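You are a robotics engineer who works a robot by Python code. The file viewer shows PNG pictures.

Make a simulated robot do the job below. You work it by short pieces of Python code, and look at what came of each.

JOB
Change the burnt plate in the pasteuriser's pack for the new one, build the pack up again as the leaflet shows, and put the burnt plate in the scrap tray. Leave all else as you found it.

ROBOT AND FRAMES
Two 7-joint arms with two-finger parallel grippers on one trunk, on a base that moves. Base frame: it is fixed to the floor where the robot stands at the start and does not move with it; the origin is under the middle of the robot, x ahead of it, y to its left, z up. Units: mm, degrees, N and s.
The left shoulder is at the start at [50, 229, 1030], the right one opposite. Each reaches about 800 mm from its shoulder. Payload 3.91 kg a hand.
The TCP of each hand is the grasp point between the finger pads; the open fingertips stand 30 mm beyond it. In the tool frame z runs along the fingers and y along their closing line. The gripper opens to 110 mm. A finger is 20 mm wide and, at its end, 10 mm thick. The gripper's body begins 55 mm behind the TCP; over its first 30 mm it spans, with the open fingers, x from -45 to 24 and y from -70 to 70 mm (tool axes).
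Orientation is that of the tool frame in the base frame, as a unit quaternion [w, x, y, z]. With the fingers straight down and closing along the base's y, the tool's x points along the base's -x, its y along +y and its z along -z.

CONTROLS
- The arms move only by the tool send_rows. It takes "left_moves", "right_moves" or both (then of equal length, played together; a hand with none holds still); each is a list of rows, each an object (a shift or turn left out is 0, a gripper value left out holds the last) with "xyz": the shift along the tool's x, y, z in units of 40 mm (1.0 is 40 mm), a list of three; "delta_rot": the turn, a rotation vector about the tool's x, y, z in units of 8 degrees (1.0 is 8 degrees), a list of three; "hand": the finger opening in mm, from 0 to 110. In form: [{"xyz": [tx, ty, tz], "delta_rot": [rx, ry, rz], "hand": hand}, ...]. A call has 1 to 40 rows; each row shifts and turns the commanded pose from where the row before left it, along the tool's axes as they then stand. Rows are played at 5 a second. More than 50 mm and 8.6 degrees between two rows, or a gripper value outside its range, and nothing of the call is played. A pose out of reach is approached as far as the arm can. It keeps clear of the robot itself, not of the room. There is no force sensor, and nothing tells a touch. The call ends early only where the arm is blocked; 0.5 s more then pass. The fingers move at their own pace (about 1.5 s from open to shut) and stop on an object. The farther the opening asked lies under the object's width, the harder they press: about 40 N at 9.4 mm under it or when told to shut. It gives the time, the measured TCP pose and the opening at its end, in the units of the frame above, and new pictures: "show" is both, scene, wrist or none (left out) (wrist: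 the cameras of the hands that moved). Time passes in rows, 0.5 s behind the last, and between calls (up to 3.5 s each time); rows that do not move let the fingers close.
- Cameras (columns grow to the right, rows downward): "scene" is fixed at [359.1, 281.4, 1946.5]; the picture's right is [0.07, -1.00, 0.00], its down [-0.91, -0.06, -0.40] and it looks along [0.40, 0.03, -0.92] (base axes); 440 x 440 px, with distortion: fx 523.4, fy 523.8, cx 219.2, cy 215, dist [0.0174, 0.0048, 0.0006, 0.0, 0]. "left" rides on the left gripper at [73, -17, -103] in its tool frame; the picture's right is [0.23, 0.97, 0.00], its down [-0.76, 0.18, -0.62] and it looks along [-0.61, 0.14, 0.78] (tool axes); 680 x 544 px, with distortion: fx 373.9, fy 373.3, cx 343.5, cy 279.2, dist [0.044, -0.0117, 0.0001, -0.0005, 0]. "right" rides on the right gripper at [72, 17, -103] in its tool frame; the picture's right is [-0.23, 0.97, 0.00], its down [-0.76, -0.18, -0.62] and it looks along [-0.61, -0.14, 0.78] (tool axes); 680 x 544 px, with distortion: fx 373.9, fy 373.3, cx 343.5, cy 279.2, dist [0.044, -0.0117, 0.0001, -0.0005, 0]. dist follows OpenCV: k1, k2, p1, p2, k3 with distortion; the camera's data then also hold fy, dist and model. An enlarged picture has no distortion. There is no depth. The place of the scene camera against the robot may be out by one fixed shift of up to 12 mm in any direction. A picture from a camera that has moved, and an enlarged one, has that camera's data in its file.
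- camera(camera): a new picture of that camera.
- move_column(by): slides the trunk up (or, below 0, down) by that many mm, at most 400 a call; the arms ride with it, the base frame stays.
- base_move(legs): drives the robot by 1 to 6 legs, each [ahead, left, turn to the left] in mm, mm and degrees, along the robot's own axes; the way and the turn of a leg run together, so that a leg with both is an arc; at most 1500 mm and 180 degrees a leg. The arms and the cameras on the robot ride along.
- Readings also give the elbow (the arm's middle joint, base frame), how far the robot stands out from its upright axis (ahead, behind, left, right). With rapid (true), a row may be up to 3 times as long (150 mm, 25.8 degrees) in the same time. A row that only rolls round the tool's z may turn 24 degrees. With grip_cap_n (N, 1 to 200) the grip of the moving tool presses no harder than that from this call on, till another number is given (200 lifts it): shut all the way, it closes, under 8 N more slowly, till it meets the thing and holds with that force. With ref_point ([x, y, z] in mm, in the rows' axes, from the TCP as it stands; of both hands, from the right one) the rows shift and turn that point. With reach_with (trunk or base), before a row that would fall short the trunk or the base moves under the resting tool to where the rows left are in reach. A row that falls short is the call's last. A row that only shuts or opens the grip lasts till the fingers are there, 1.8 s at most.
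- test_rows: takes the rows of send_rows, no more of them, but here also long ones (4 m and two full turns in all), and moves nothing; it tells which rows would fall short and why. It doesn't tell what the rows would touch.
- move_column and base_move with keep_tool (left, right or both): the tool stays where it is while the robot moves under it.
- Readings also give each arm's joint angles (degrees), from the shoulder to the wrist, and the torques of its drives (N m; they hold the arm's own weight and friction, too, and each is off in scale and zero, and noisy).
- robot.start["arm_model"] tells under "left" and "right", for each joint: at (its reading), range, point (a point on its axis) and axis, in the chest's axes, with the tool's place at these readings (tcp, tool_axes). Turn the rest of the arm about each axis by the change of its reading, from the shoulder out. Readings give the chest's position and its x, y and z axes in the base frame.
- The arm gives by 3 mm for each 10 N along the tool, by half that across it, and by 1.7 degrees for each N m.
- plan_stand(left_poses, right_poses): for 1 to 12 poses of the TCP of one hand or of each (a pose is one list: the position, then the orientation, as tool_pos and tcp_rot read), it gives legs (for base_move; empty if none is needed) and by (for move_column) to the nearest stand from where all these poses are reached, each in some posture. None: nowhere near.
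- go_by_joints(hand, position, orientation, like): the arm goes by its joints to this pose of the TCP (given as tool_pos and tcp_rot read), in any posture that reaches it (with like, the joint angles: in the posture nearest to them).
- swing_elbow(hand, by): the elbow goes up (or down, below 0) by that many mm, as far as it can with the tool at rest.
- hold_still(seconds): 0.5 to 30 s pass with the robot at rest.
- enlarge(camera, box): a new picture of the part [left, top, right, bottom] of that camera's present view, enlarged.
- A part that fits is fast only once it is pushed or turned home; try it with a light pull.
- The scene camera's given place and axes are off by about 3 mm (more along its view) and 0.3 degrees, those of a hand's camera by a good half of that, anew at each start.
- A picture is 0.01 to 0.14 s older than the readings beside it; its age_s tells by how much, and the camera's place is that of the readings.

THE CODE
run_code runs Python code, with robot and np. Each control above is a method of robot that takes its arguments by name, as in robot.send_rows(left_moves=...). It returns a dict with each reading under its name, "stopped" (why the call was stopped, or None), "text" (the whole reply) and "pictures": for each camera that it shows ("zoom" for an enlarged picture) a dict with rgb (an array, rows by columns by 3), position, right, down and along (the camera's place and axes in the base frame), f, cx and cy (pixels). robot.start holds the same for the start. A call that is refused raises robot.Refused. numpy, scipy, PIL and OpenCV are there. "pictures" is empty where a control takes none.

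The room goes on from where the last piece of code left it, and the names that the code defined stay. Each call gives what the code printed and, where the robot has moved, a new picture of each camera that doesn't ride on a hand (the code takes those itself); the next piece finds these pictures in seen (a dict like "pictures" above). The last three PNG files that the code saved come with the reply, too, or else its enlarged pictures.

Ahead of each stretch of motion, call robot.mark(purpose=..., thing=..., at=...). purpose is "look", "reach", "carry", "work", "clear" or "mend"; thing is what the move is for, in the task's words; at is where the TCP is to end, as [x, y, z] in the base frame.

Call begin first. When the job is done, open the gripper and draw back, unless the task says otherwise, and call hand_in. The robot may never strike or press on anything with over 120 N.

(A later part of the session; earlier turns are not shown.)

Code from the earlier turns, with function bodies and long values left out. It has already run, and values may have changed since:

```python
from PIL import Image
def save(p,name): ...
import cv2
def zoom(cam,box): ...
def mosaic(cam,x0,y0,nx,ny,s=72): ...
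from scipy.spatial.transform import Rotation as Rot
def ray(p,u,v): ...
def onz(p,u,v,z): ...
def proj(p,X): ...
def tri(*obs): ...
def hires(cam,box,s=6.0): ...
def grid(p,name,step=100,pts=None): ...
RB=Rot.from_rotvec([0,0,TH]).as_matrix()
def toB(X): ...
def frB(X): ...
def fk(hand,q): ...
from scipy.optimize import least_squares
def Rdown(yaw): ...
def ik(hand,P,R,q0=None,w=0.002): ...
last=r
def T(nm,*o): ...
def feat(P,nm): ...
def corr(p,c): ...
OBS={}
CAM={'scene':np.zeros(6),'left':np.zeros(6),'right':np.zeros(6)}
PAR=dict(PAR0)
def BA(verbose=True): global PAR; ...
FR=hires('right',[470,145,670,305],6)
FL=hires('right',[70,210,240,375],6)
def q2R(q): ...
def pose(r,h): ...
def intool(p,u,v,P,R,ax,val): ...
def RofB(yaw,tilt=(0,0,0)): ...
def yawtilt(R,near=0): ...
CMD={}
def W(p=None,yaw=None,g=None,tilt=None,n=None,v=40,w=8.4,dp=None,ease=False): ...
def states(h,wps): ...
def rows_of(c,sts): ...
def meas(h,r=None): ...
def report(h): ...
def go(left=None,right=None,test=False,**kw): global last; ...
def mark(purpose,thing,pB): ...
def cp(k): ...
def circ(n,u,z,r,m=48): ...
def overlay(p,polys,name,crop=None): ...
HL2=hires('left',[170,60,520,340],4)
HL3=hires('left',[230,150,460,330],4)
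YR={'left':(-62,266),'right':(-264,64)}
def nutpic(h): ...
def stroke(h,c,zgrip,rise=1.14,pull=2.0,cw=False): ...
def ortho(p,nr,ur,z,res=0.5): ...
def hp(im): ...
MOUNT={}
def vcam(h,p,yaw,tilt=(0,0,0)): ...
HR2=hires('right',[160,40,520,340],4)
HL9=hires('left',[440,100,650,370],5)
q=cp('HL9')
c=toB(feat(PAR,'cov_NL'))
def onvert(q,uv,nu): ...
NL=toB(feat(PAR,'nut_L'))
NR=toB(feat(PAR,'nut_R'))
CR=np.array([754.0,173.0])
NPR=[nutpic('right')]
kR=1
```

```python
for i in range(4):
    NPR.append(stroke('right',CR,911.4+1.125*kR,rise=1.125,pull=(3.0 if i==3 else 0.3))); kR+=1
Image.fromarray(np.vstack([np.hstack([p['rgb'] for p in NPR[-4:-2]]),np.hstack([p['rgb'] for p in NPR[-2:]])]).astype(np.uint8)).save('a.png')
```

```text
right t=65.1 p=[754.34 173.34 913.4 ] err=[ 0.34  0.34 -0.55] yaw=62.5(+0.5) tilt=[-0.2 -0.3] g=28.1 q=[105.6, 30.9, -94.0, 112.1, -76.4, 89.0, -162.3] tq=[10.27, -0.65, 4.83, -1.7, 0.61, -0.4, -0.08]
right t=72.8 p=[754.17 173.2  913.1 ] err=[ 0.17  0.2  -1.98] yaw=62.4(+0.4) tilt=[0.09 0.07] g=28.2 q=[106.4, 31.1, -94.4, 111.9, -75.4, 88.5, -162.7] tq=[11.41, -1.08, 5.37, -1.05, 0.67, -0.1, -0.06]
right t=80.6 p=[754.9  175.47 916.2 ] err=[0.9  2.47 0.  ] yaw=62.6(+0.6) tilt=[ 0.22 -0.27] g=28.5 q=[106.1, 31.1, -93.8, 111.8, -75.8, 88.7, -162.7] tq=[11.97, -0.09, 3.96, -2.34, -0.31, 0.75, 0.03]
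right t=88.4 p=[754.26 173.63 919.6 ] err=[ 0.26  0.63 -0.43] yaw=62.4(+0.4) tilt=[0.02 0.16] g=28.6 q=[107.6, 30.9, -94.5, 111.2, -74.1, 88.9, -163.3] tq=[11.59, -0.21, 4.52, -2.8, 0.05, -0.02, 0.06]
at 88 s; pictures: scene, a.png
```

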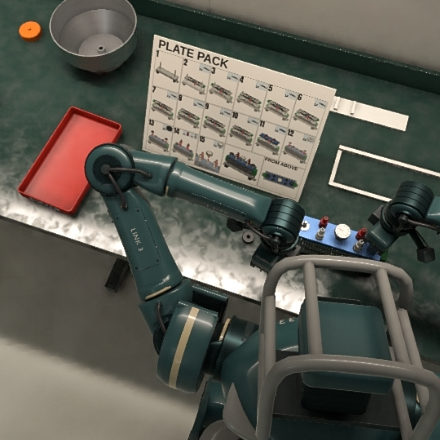

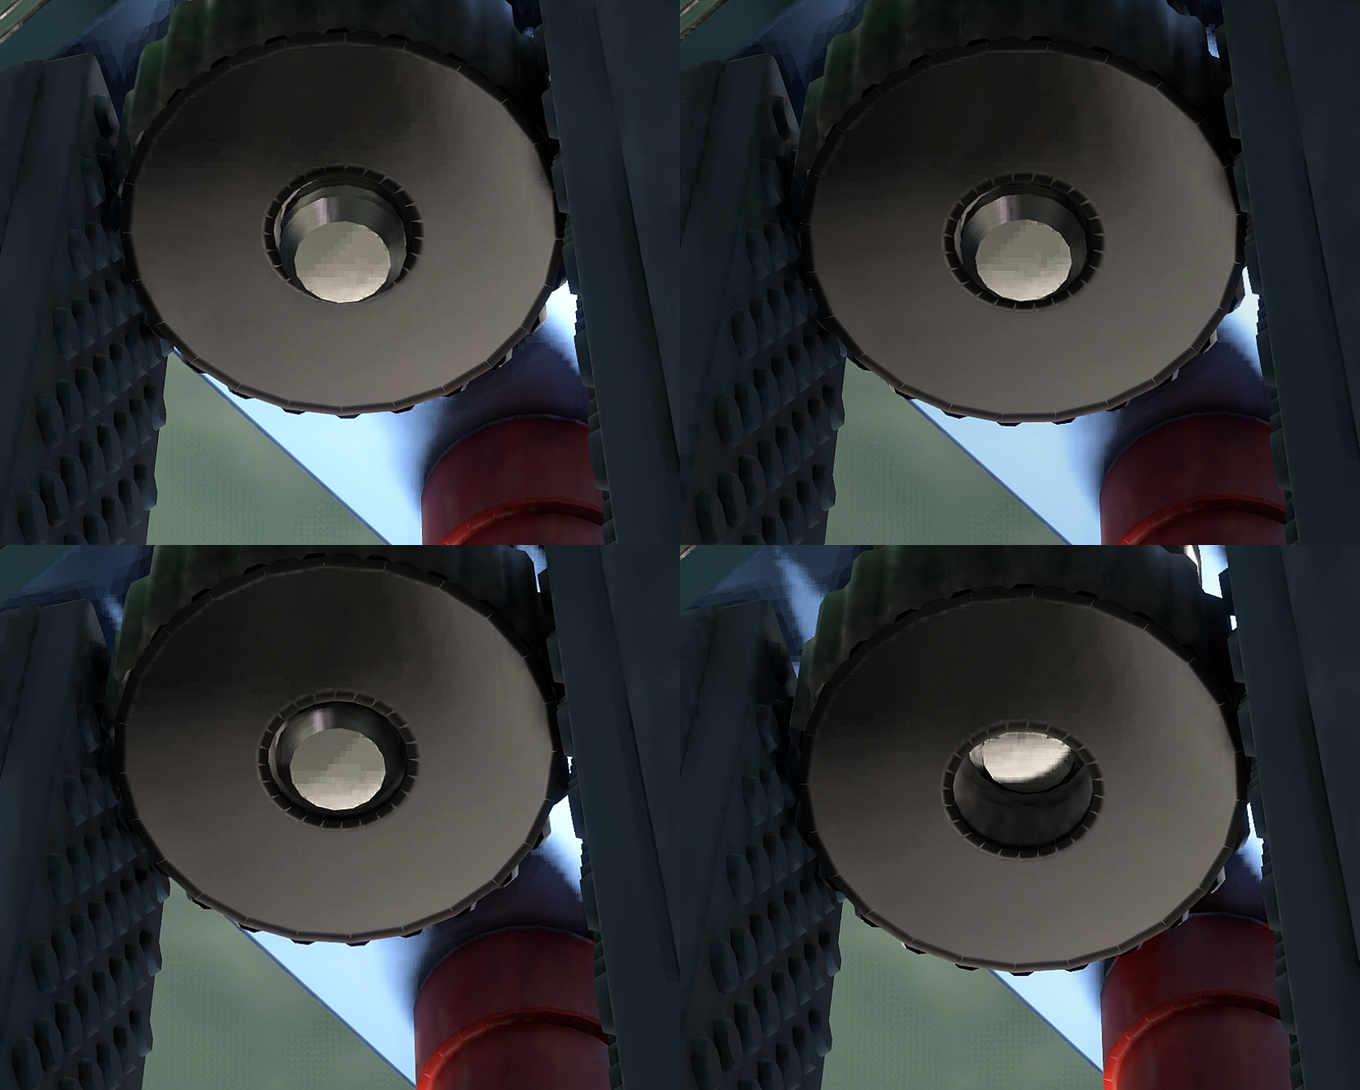

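```python
mark('carry','right nut',[705,40,813])
go(right=[W(dp=[0,0,6],v=6),W(dp=[0,0,14],v=14),W([750,165,958],v=25),W([725,80,940],yaw=56,v=40),W([707,45,885],v=40),W([705,40,835],v=30),W([705,40,818],v=17),W([705,40,813.0],v=5),W(n=1)])
NUTR_BENCH=dict(CMD['right'])
HR3=hires('right',[220,120,450,330],4); grid(HR3,'a.png')
```

```text
right t=91.3 p=[706.77  41.77 811.4 ] err=[ 1.77  1.77 -1.6 ] yaw=56.2(+0.2) tilt=[-0.03 -0.16] g=28.6 q=[95.3, 59.7, -103.1, 130.8, -93.6, 81.8, -165.5] tq=[8.28, -0.21, 3.71, 0.4, -0.11, -0.04, -0.09]
at 91 s; pictures: scene, a.png
```

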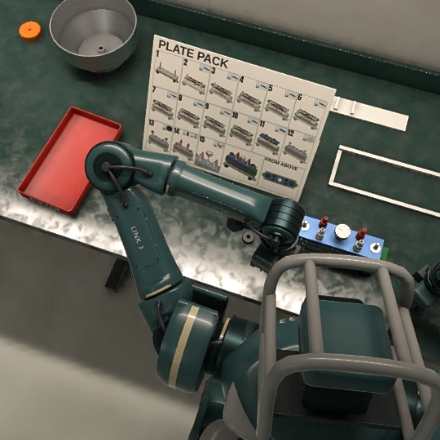

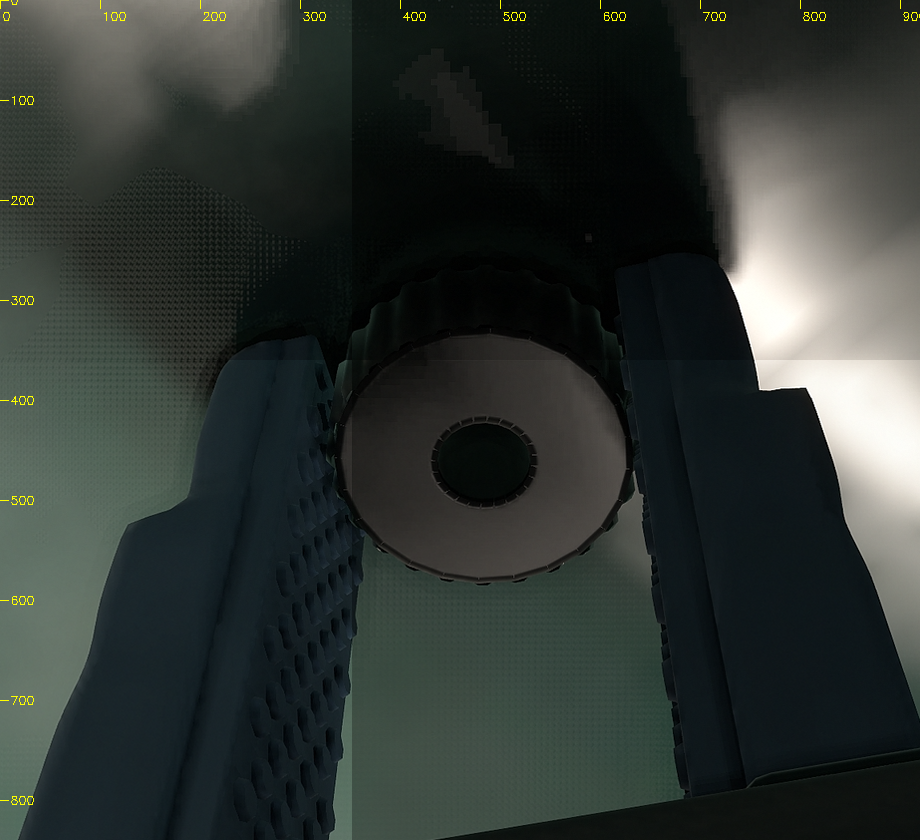

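```python
PN,PU=PAR['n0'],PAR['u0']
wr=[W(g=44),W(dp=[0,0,30],v=20),W([715,60,900],yaw=31,g=64),W([735,130,960],yaw=-19),W([PN,PU-15,968],yaw=-78),W([PN,PU,955],yaw=-90),W([PN,PU,886],v=25)]
go(right=wr,test=True)
mark('reach','cover and the three plates above the burnt one',[PN,PU,875])
go(right=wr)
HR4=hires('right',[150,0,560,330],3.5); grid(HR4,'a.png')
HL10=hires('left',[440,170,650,370],6); grid(HL10,'b.png')
```

```text
25 rows every row is in reach
right t=97.0 p=[752.75 253.95 885.5 ] err=[-1.31  0.69 -0.5 ] yaw=-89.7(+0.3) tilt=[-0.11  0.23] g=64.0 q=[114.6, 13.7, -108.4, 103.5, -68.5, 73.8, -7.9] tq=[11.74, 0.35, 4.28, -2.65, -0.02, -0.1, 0.04]
at 97 s; pictures: scene, a.png, b.png
```

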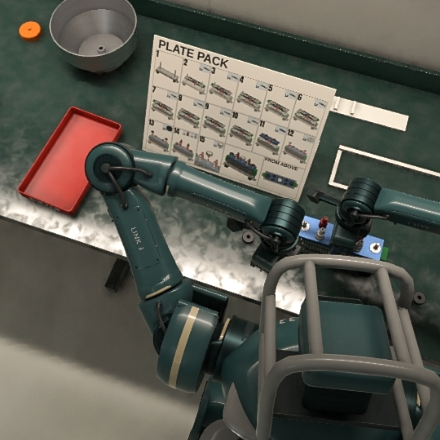

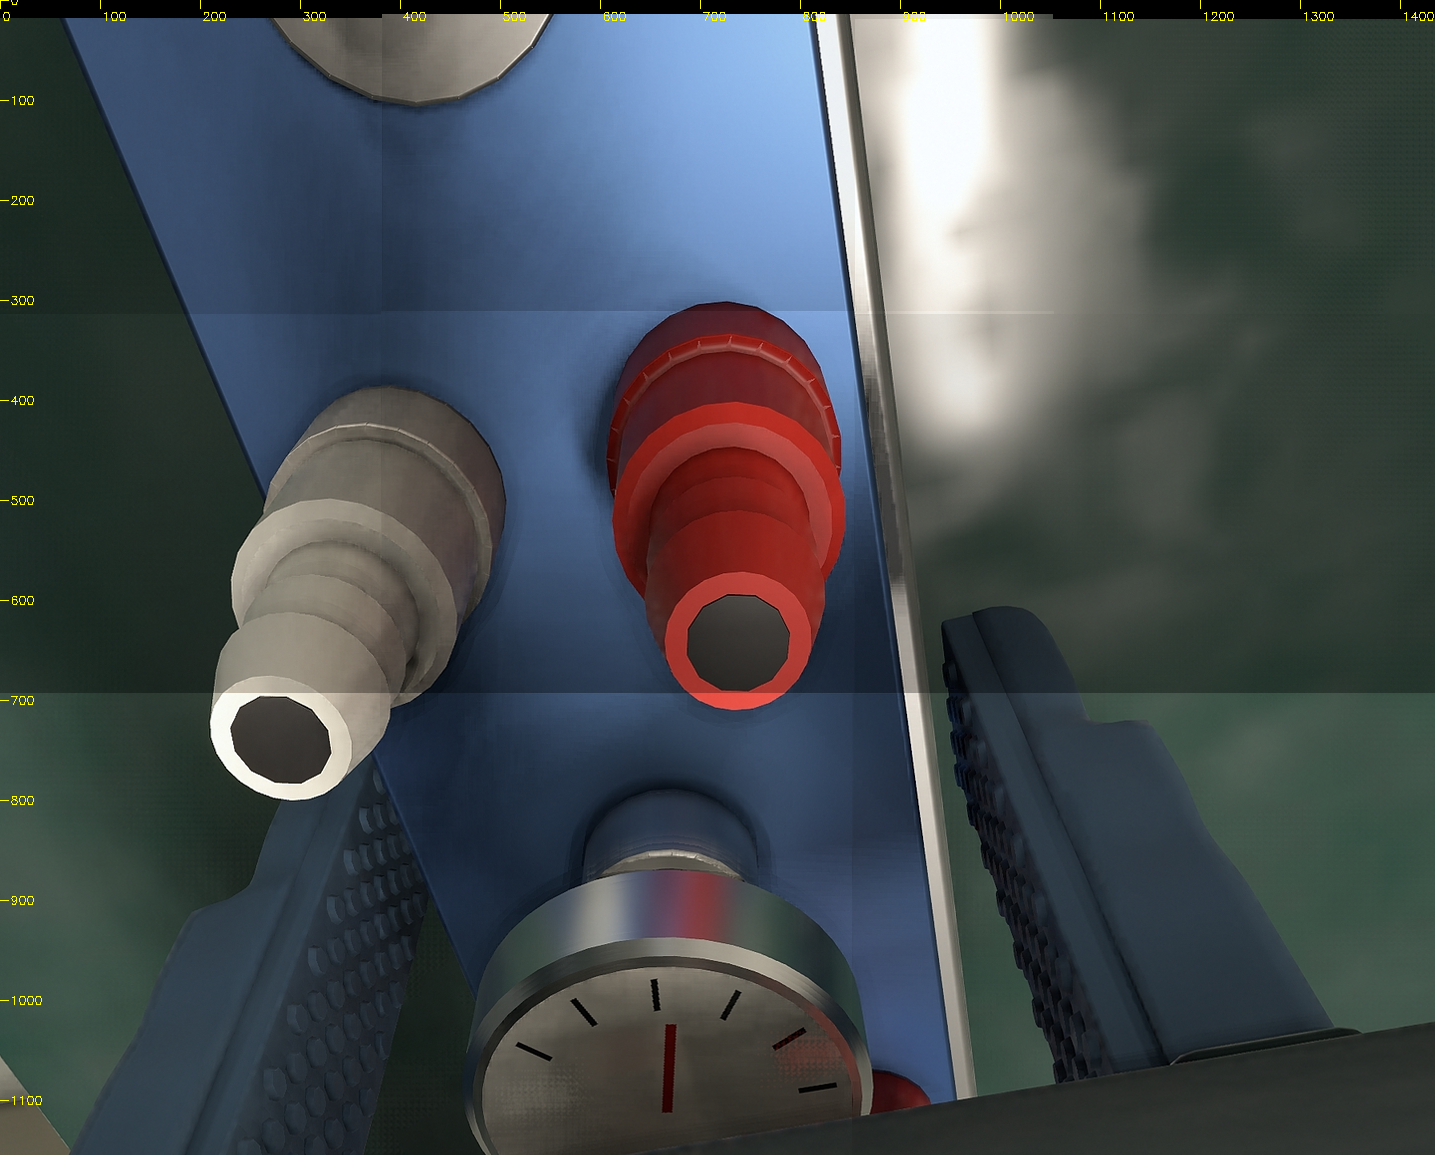

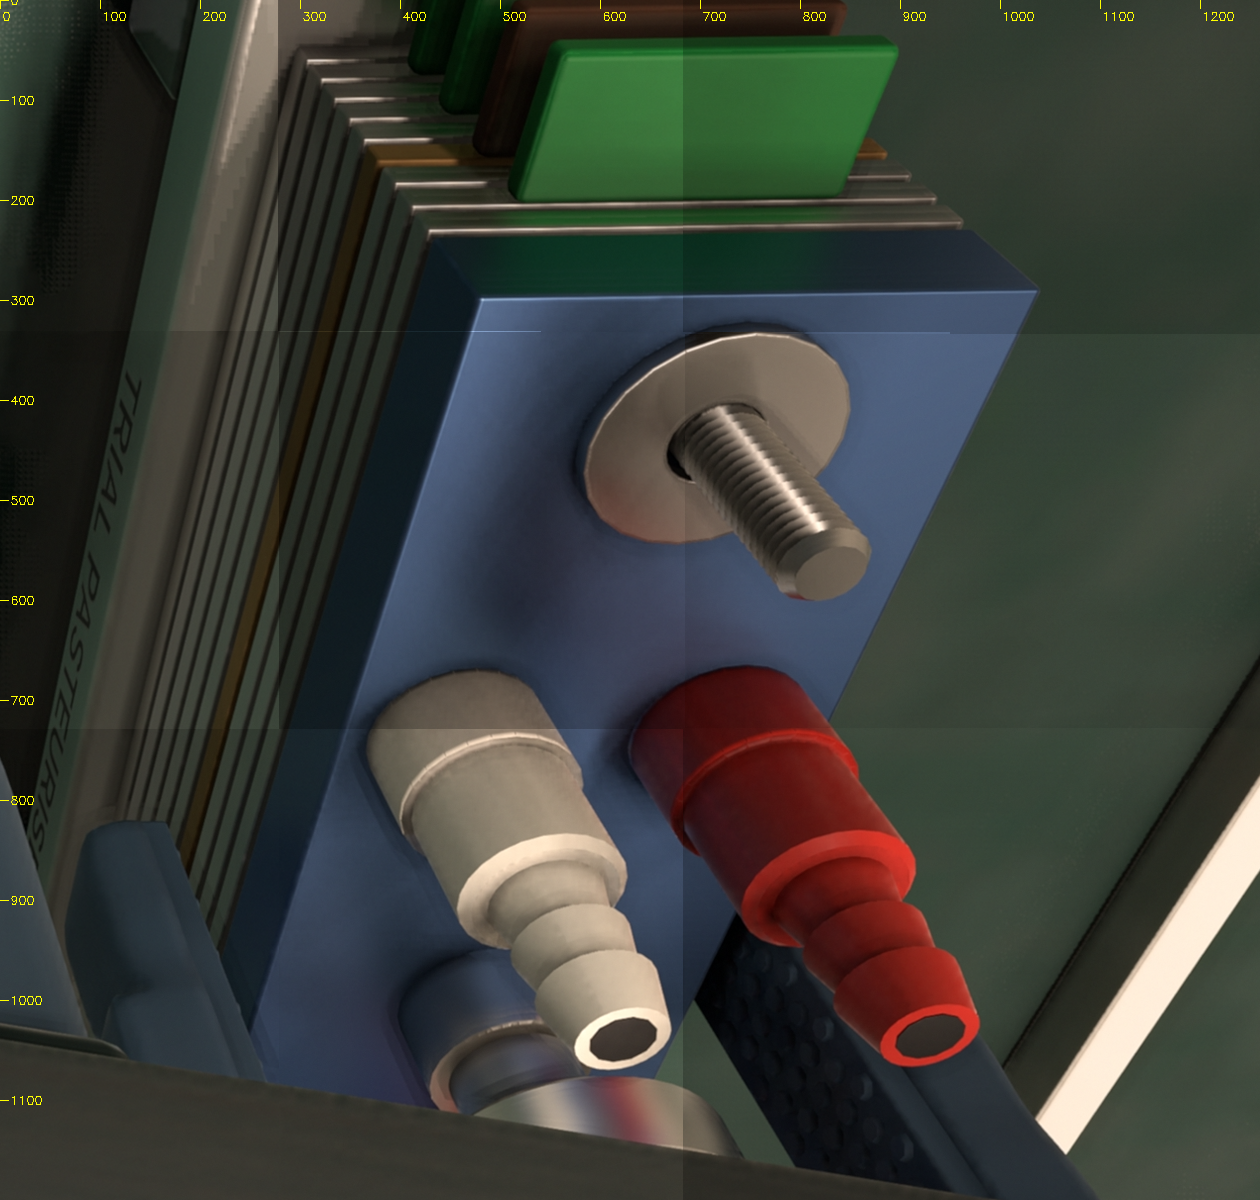

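```python
def pnp(cam,p,pts,lines=(),ps=1.5,rs=0.25,show=True):
    # pts: list of (X_B,uv); lines: list of (X0_B,X1_B,uv)
    def f(c):
        q=corr(p,CAM[cam]+c); res=[]
        for X,uv in pts: res+=list((proj(q,frB(X))[0]-uv)/1.5)
        for A,B,uv in lines:
            a,b=proj(q,frB(np.array([A,B],float))); d=(b-a)/np.linalg.norm(b-a); e=np.array(uv)-a; res.append((d[0]*e[1]-d[1]*e[0])/1.5)
        return np.r_[res,c[:3]/ps,c[3:]/rs]
    s=least_squares(f,np.zeros(6),loss='soft_l1',f_scale=2)
    if show: print('pnp',cam,s.x,'res',(s.fun[:-6]*1.5).round(1))
    return corr(p,CAM[cam]+s.x)
F=lambda nm: toB(feat(PAR,nm))
qR=pnp('right',HR4,[(F('nip_NL'),(280,739)),(F('nip_FL'),(738,641)),(F('gauge'),(667,1112))],
   [(F('cov_NL'),F('cov_NR'),(70,30)),(F('cov_NL'),F('cov_NR'),(266,500)),(F('cov_FL'),F('cov_FR'),(815,30)),(F('cov_FL'),F('cov_FR'),(955,1080))])
qL=pnp('left',HL10,[(F('nip_NL'),(623,1040)),(F('nip_FL'),(930,1035)),(F('cov_NL'),(482,300)),(F('cov_FL'),(1039,291)),(F('rod_L'),(830,571))]+
   [(np.r_[F('cov_NL')[:2],819.1+5.02*i],uv) for i,uv in ((0,(308,61)),(2,(336,101)),(4,(364,141)),(6,(396,186)),(8,(429,233)))],[(F('cov_NL'),F('cov_NR'),(252,1030))])
def tcpfit(h,obs,g,yaw,tilt=(0,0,0)):
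    R=RB.T@RofB(yaw,tilt)
    def f(x): return np.concatenate([(proj(q,frB(x+R@np.array([sx*10,sy*g/2,30])))[0]-uv) for q,sx,sy,uv in obs])
    s=least_squares(f,CMD[h]['p']); print('tcp',s.x,'vs cmd',s.x-CMD[h]['p'],s.fun.round(1)); return s.x
tcpfit('right',[(qR,1,1,(943,622)),(qL,1,-1,(167,823))],64,-90)
print(toB(qR['position'])-RB.T@RofB(-90)@np.array([72.3,17,-103]))
```

```text
pnp right [ 3.77 -2.34  0.41 -0.26 -0.16  0.01] res [-0.5 -0.8  0.9 -0.2  1.1  1.5 -0.2  1.8 -1.4 -1.6]
pnp left [ 0.47  0.68  1.15  0.1  -0.09 -0.05] res [ 0.3 -1.4  0.4  0.5  0.5 -0.1 -0.9  0.9 -3.1  6.8 -2.3  0.2 -1.8 -1.3
  0.6 -0.2  1.2 -1.3  3.  -1.2  2.2]
tcp [753.98 252.23 880.02] vs cmd [-0.08 -1.02 -5.98] [-3.8  4.1  5.2 -3.9]
[755.1  254.48 882.92]
at 97 s; pictures: none, as the robot has not moved
```

```python
def nrm(p,uv): return np.array([(uv[0]-p['cx'])/p['f'],(uv[1]-p['cy'])/p['f']])
TIP={'right':[(FR,1,110,(72,115)),(HR2,1,42,(926,574)),(HR3,1,28.6,(616,268)),(HR4,1,64,(943,622)),(FL,-1,110,(808,86)),(HR2,-1,42,(488,670)),(HR3,-1,28.6,(317,336))],
     'left':[(HL2,-1,42,(497,492)),(HL2,1,42,(938,587)),(HL3,-1,28.6,(328,148)),(HL3,1,28.6,(637,214))]}
for h in ('right',):
    m=MOUNT[h]; A=np.array([m['right'],m['down'],m['along']])
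    def f(x):
        Ac=Rot.from_rotvec(np.radians(x[4:7])).as_matrix()@A; res=[]
        for p,s,g,uv in TIP[h]:
            c=Ac@(x[:3]+np.array([0,s*(g/2+x[3]),0])); res+=list((c[:2]/c[2]-nrm(p,uv))*374/0.3)
        return np.r_[res,x[4:7]/0.2]
    s=least_squares(f,np.r_[-62,-17,133,0,0,0,0]); print(h,s.x,s.fun.round(1), np.sqrt(np.diag(np.linalg.inv(s.jac.T@s.jac))))
print(HR4['f'],HR4['cx'],HR4['cy'])
z=zoom('right',[290,195,403,285]); print({k:v for k,v in z.items() if k!='rgb'})
P_,R_=pose(last,'right'); print(R_.T@(z['position']-P_),R_.T@z['along'],R_.T@z['right'], toB(z['position']))
```

```text
right [-63.6  -17.95 135.32   0.97  -0.01   0.    -0.1 ] [-0.4 -0.5 -1.   0.8  0.1  1.5  1.5 -0.7 -0.1 -0.2  2.1 -0.6 -2.2 -0.5
 -0.1  0.  -0.5] [0.5  0.47 0.43 0.1  0.2  0.17 0.08]
1308.6499999999999 677.25 977.1999999999999
{'position': array([827.1, 113.4, 986.9]), 'right': array([ 0.88, -0.47, -0.  ]), 'down': array([-0.36, -0.69,  0.62]), 'along': array([-0.3 , -0.55, -0.78]), 'f': 2251.9, 'cx': 321.9, 'cy': 508.5, 'age_s': 0.053}
[  72.05   15.7  -101.6 ] [-0.61 -0.14  0.78] [-0.23  0.97  0.  ] [768.43 326.29 986.9 ]
at 97 s; pictures: 245_zoom.png
```

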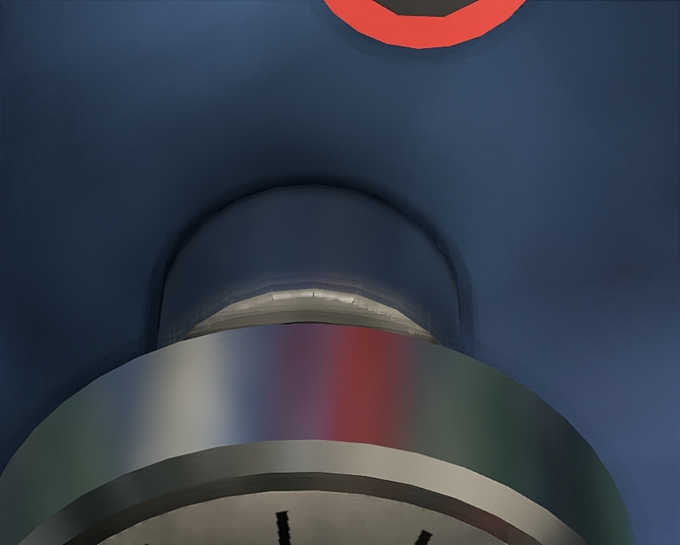

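```python
go(right=[W([PN,PU+0.5,882],g=54.5),W(n=2)])
HL11=hires('left',[440,260,553,350],6); 
im=cv2.resize(HL11['rgb'],None,fx=2,fy=2,interpolation=cv2.INTER_CUBIC); im=(255*(im/255.)**0.7).astype(np.uint8); Image.fromarray(im).save('a.png')
HR5=hires('right',[150,0,560,330],3.5); grid(HR5,'b.png')
```

```text
right t=97.6 p=[752.74 254.36 881.  ] err=[-1.32  0.6  -1.  ] yaw=-89.7(+0.3) tilt=[-0.11  0.23] g=54.6 q=[114.3, 13.7, -108.6, 103.7, -68.8, 73.4, -7.8] tq=[11.8, 0.44, 4.32, -2.91, 0.02, -0.06, -0.04]
at 98 s; pictures: scene, a.png, b.png
```

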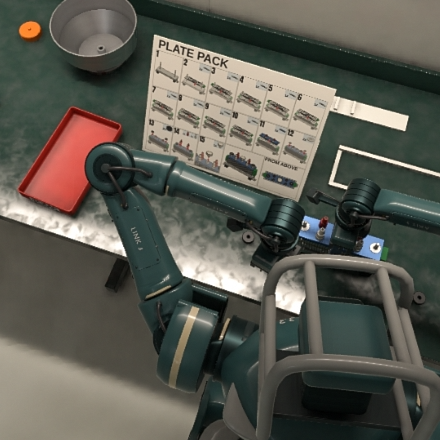

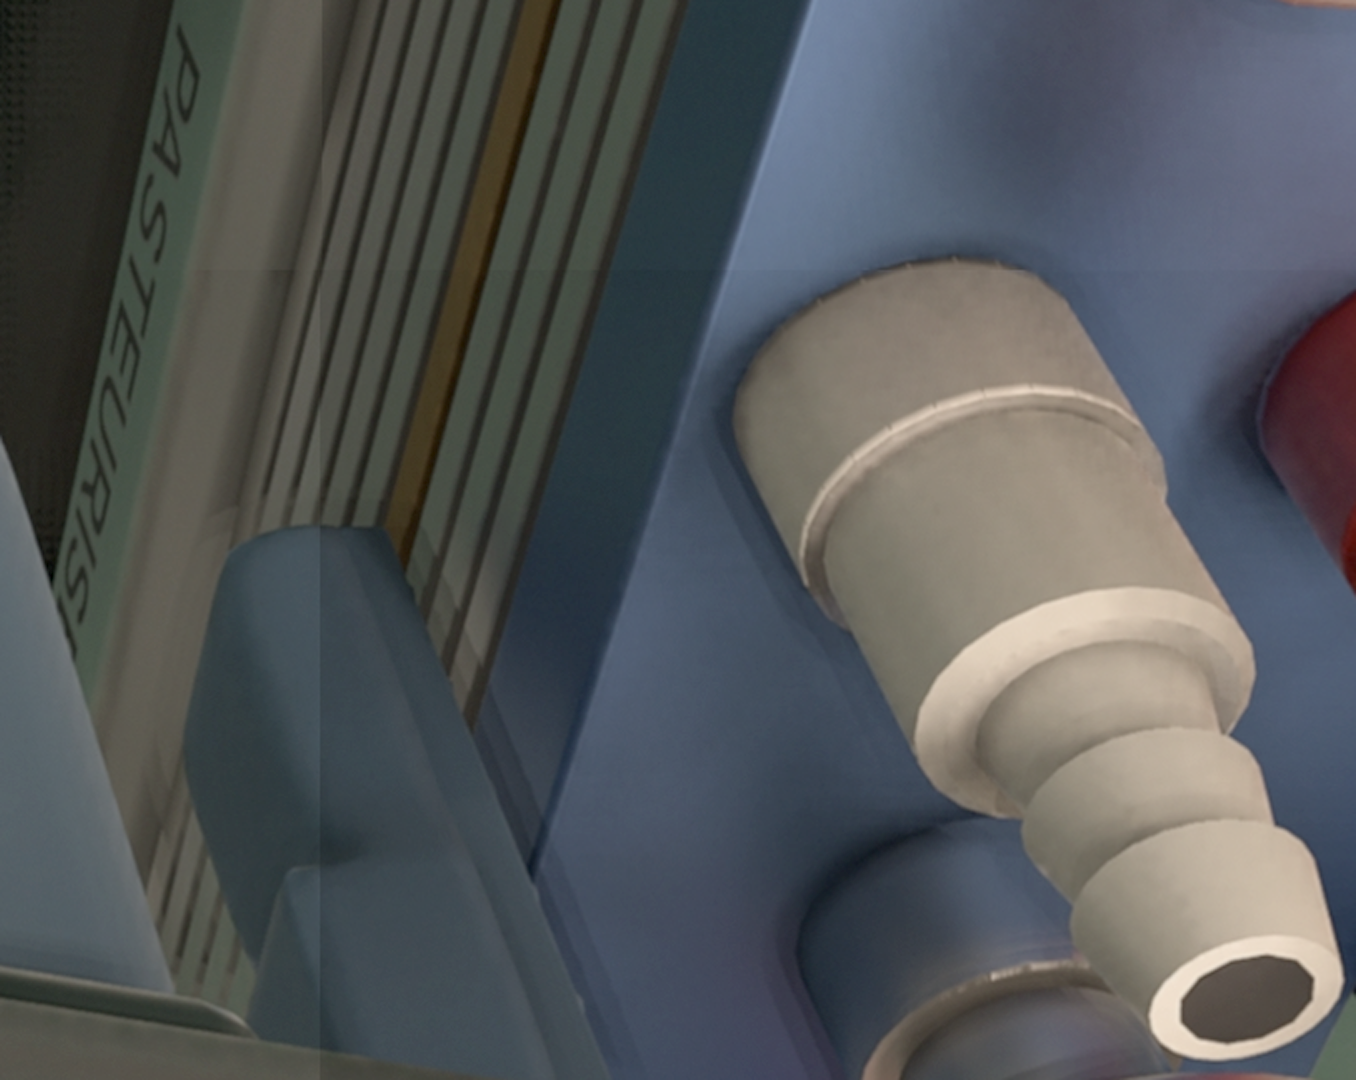

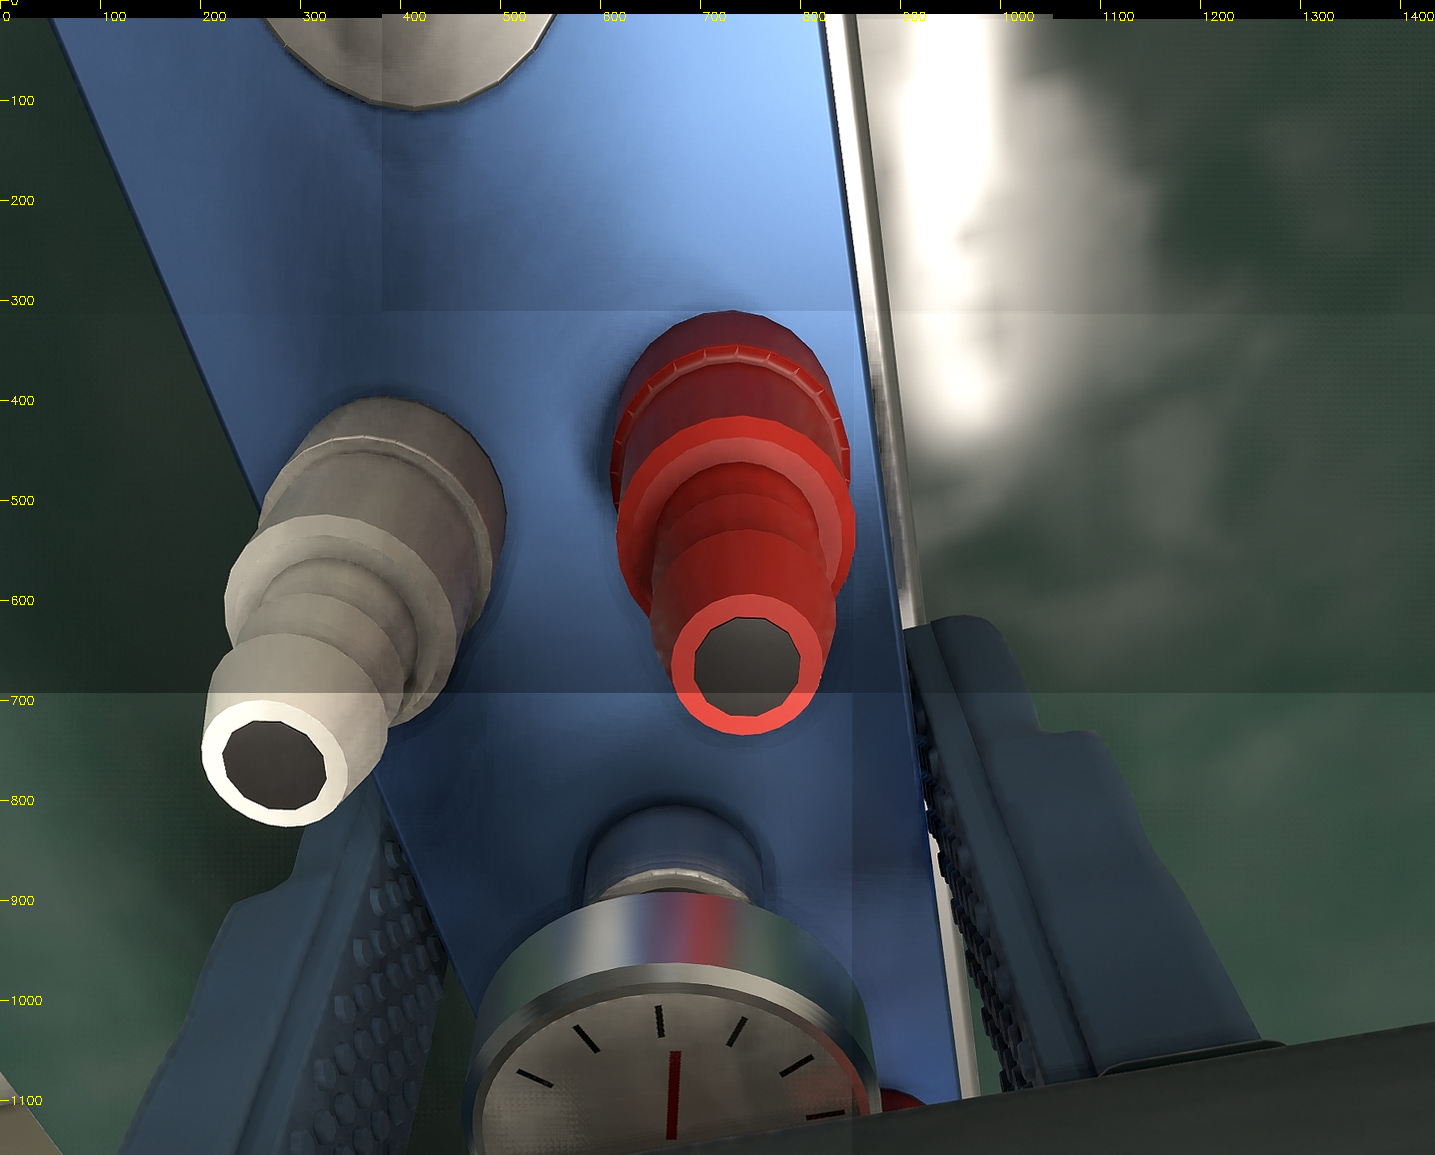

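```python
qR=pnp('right',HR5,[(F('nip_NL'),(274,764)),(F('nip_FL'),(747,665)),(F('gauge'),(672,1139))],
   [(F('cov_NL'),F('cov_NR'),(55,30)),(F('cov_NL'),F('cov_NR'),(260,510)),(F('cov_FL'),F('cov_FR'),(822,30)),(F('cov_FL'),F('cov_FR'),(960,1080))],ps=2.5)
uvL=(385/2+0,527/2+(260-170)*6)
tcpfit('right',[(qR,1,1,(903,630)),(qL,1,-1,uvL)],54.5+1.94,-90)
print(toB(qR['position'])+RB.T@RofB(-90)@np.array([-63.6-10,-17.95,135.3]))
# where the burnt plate's edges lie in the left picture at the finger
for z in (840.5,844.2,845.5,849.2): print(z,(proj(qL,frB([PN-25.6,PU+10,z]))[0]-[0,540])*2)
```

```text
pnp right [ 3.03 -3.63  1.43 -0.27 -0.12  0.12] res [-0.7  0.2  0.5 -0.7  0.8  1.   0.6  1.2 -1.1 -1.4]
tcp [753.39 252.78 877.61] vs cmd [-0.67 -0.98 -4.39] [-0.8  1.1  1.2 -1.1]
[753.7  253.34 847.51]
840.5 [410.94 443.72]
844.2 [426.87 482.36]
845.5 [432.54 496.12]
849.2 [448.92 535.85]
at 98 s; pictures: none, as the robot has not moved
```

```python
go(right=[W([PN+0.3,PU+0.5,880.0]),W(n=1),W(g=0)])
def gam(p,name,k=2,g=0.7):
    im=cv2.resize(np.asarray(p['rgb']).astype(np.uint8),None,fx=k,fy=k,interpolation=cv2.INTER_CUBIC); im=(255*(im/255.)**g).astype(np.uint8); Image.fromarray(im).save(name)
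HL12=hires('left',[440,260,553,350],6); gam(HL12,'a.png')
HR6=hires('right',[150,0,560,330],3.5); grid(HR6,'b.png')
```

```text
right t=99.0 p=[753.95 254.89 879.7 ] err=[-0.42  1.14 -0.3 ] yaw=-89.7(+0.3) tilt=[0. 0.] g=52.0 q=[114.2, 13.4, -108.7, 103.6, -69.3, 73.1, -7.5] tq=[11.52, 0.38, 4.35, -3.08, 0.11, -0.04, -0.05]
at 99 s; pictures: scene, a.png, b.png
```

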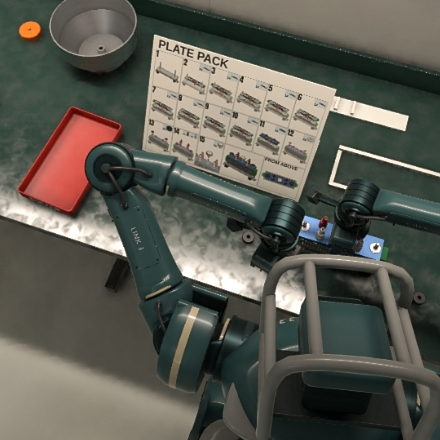

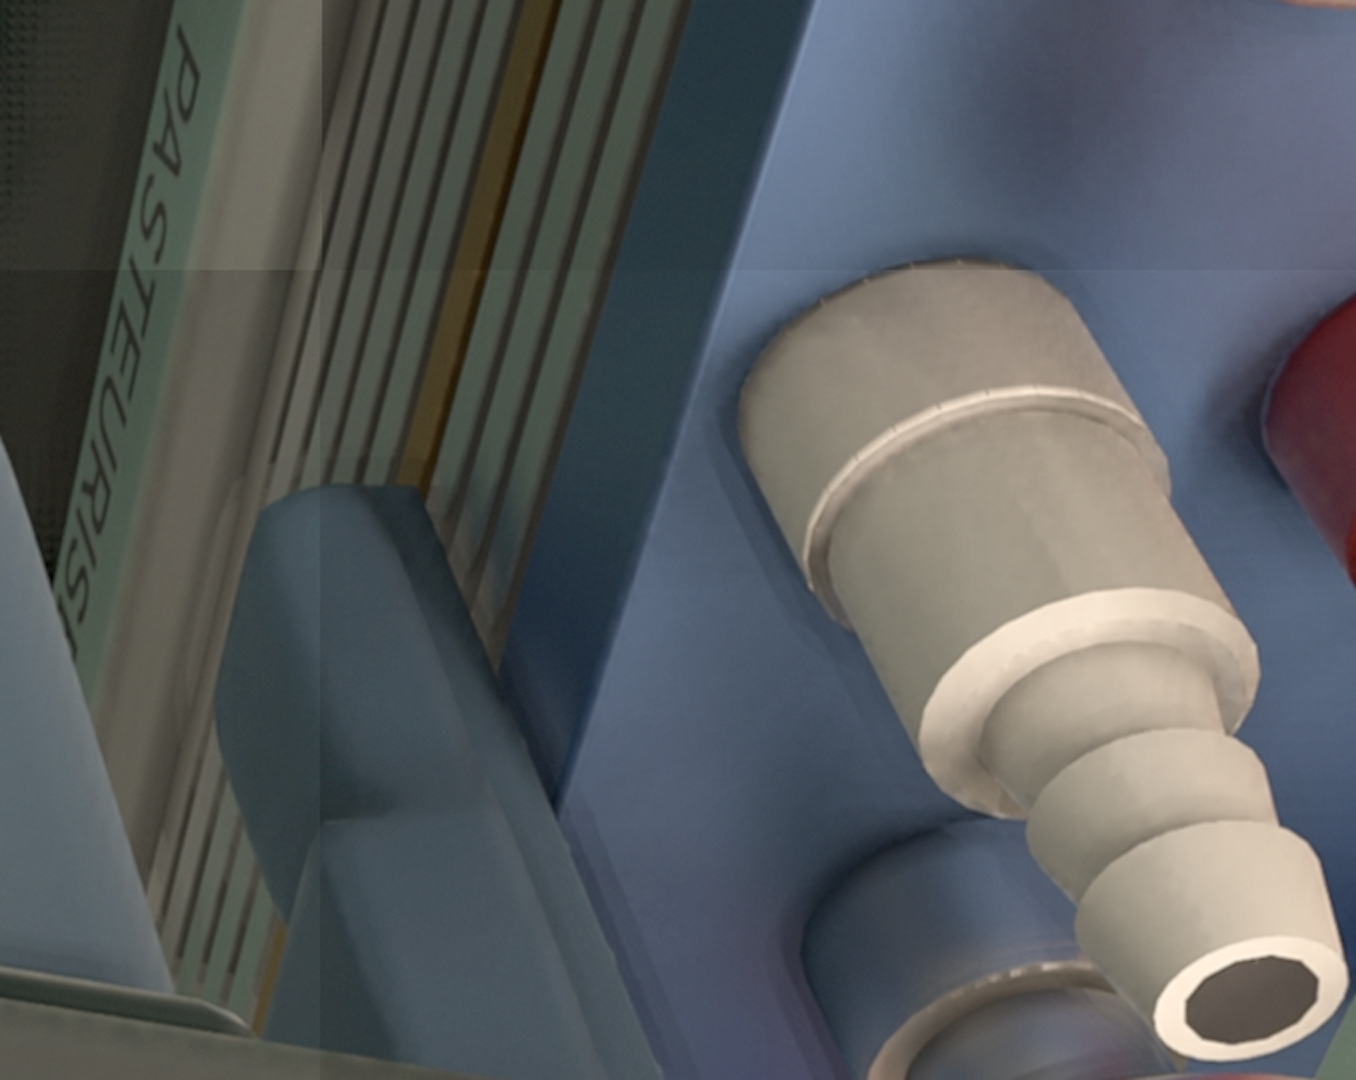

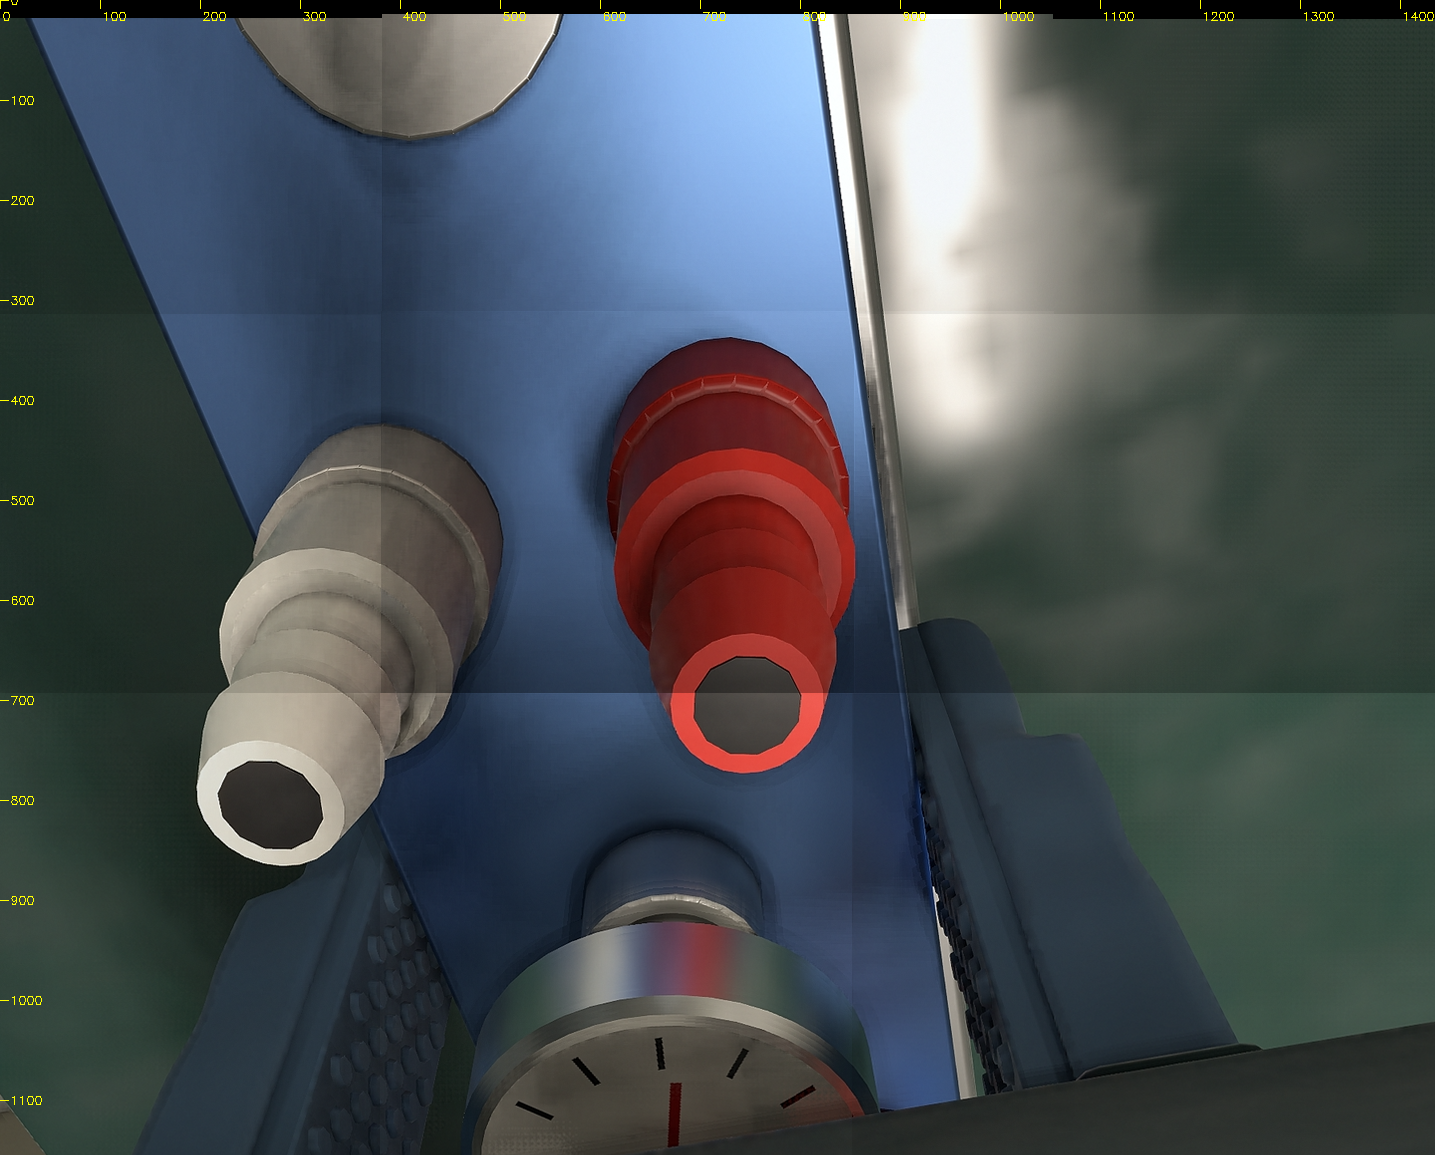

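```python
GRIP_STACK=dict(CMD['right'])
mark('carry','cover and three plates',[852,225,810])
go(right=[W(dp=[0,0,6],v=3)])
HL13=hires('left',[440,170,650,370],6); gam(HL13,'a.png',1)
HR7=hires('right',[150,0,560,330],3.5); grid(HR7,'b.png')
```

```text
right t=99.9 p=[754.59 255.59 882.  ] err=[ 0.22  1.83 -4.  ] yaw=-89.7(+0.3) tilt=[-0.07 -0.09] g=52.0 q=[114.3, 13.5, -108.4, 103.3, -68.9, 73.6, -7.8] tq=[14.4, 1.35, 6.09, -3.81, 0.05, -0.03, 0.01]
at 100 s; pictures: scene, a.png, b.png
```

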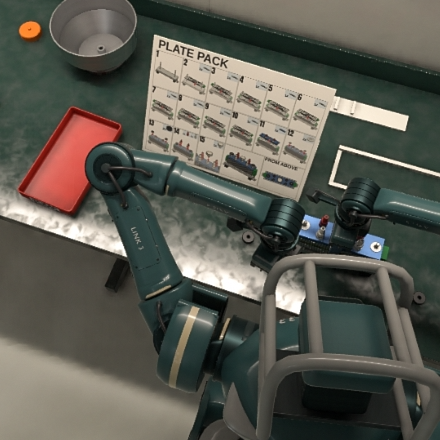

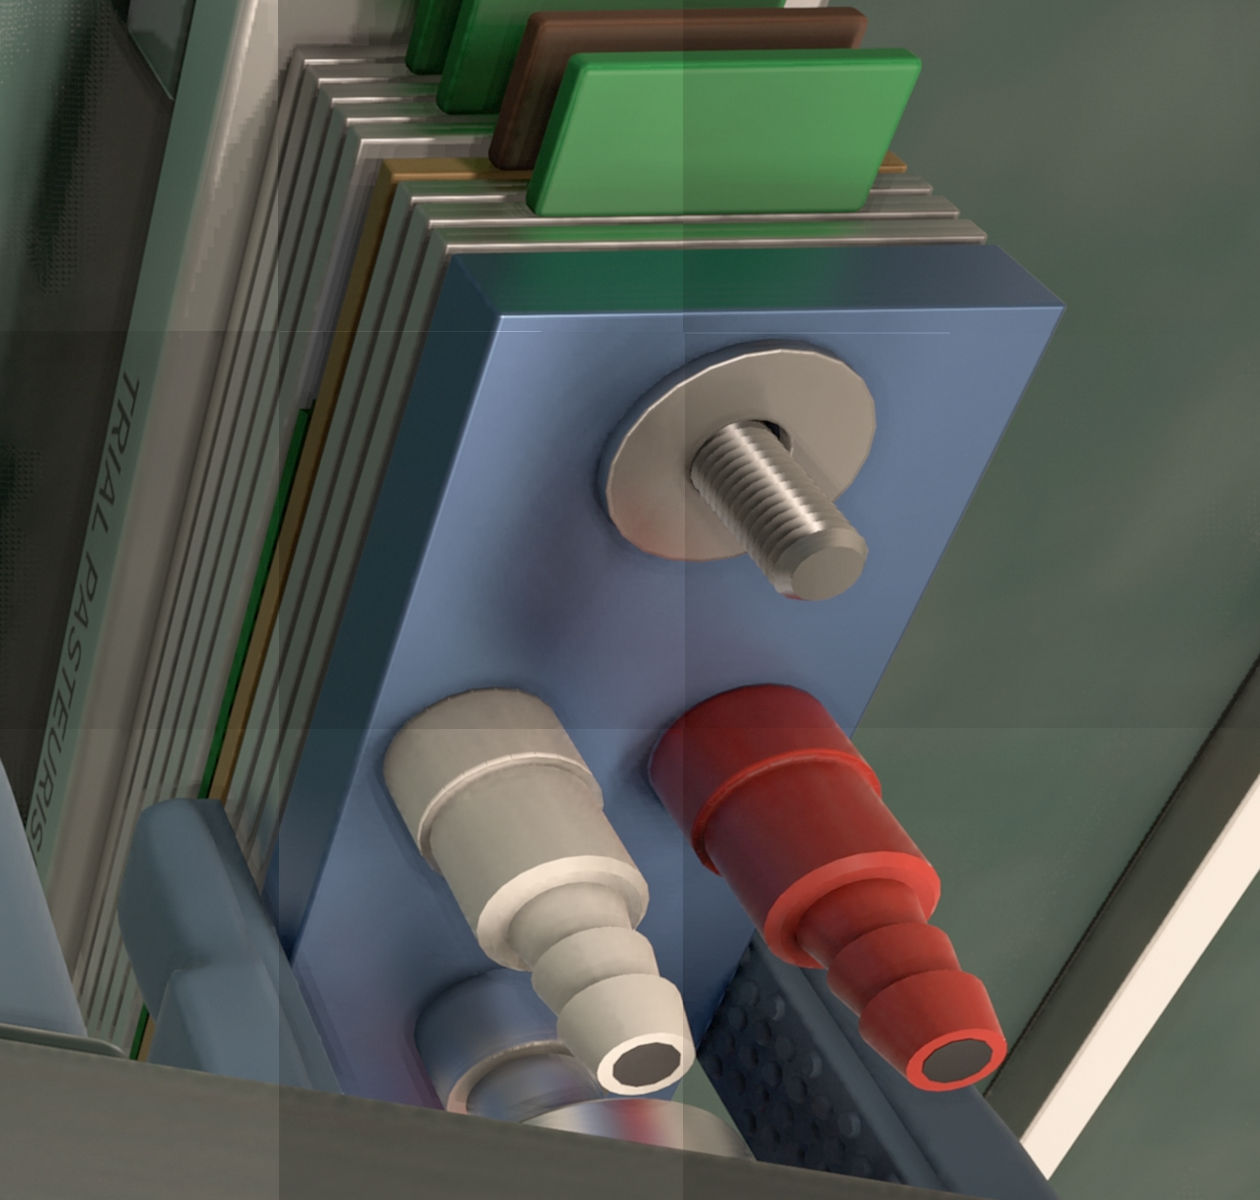

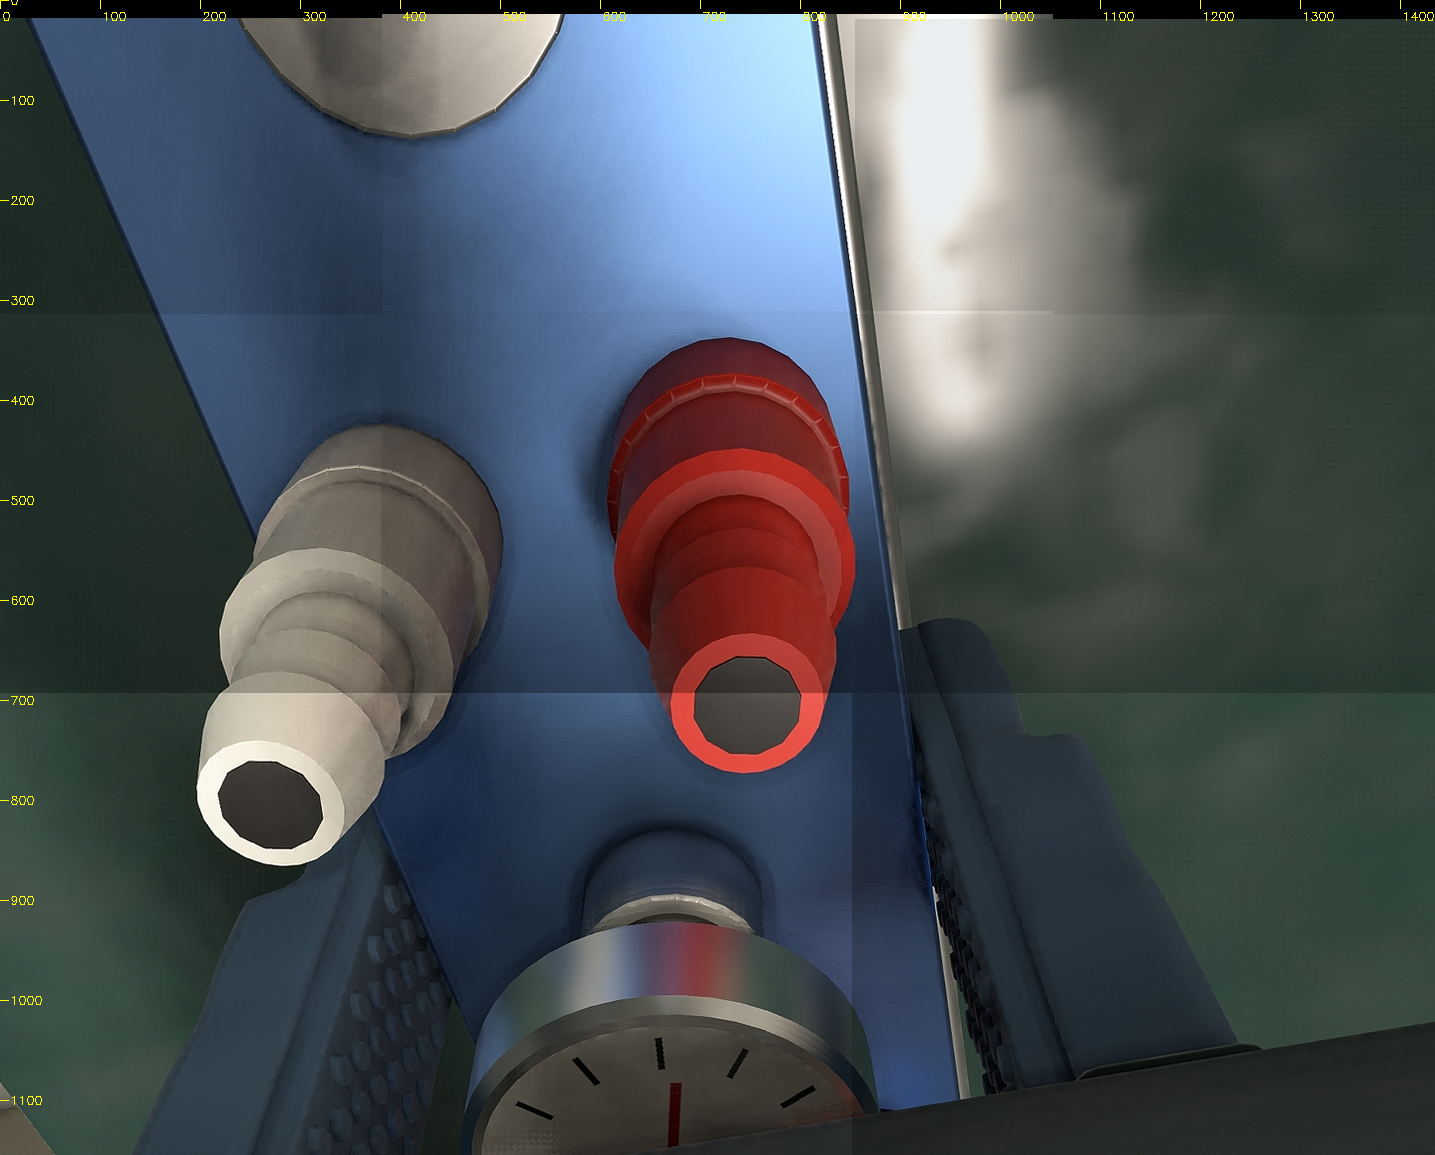

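```python
mark('mend','cover and three plates',[PN,PU,881.5])
go(right=[W(dp=[0,0,-6],v=3),W(g=56),W(dp=[0,0,1.5]),W(n=1),W(g=0)])
HL14=hires('left',[440,260,553,350],6); gam(HL14,'a.png')
HR8=hires('right',[150,0,560,330],3.5); grid(HR8,'b.png')
```

```text
right t=101.9 p=[753.7  257.31 880.6 ] err=[-0.66  3.56 -0.9 ] yaw=-89.8(+0.2) tilt=[ 0.02 -0.16] g=52.0 q=[115.1, 13.0, -109.3, 103.3, -68.3, 72.6, -7.8] tq=[11.66, 0.81, 4.21, -2.89, 0.04, -0.03, 0.0]
at 102 s; pictures: scene, a.png, b.png
```

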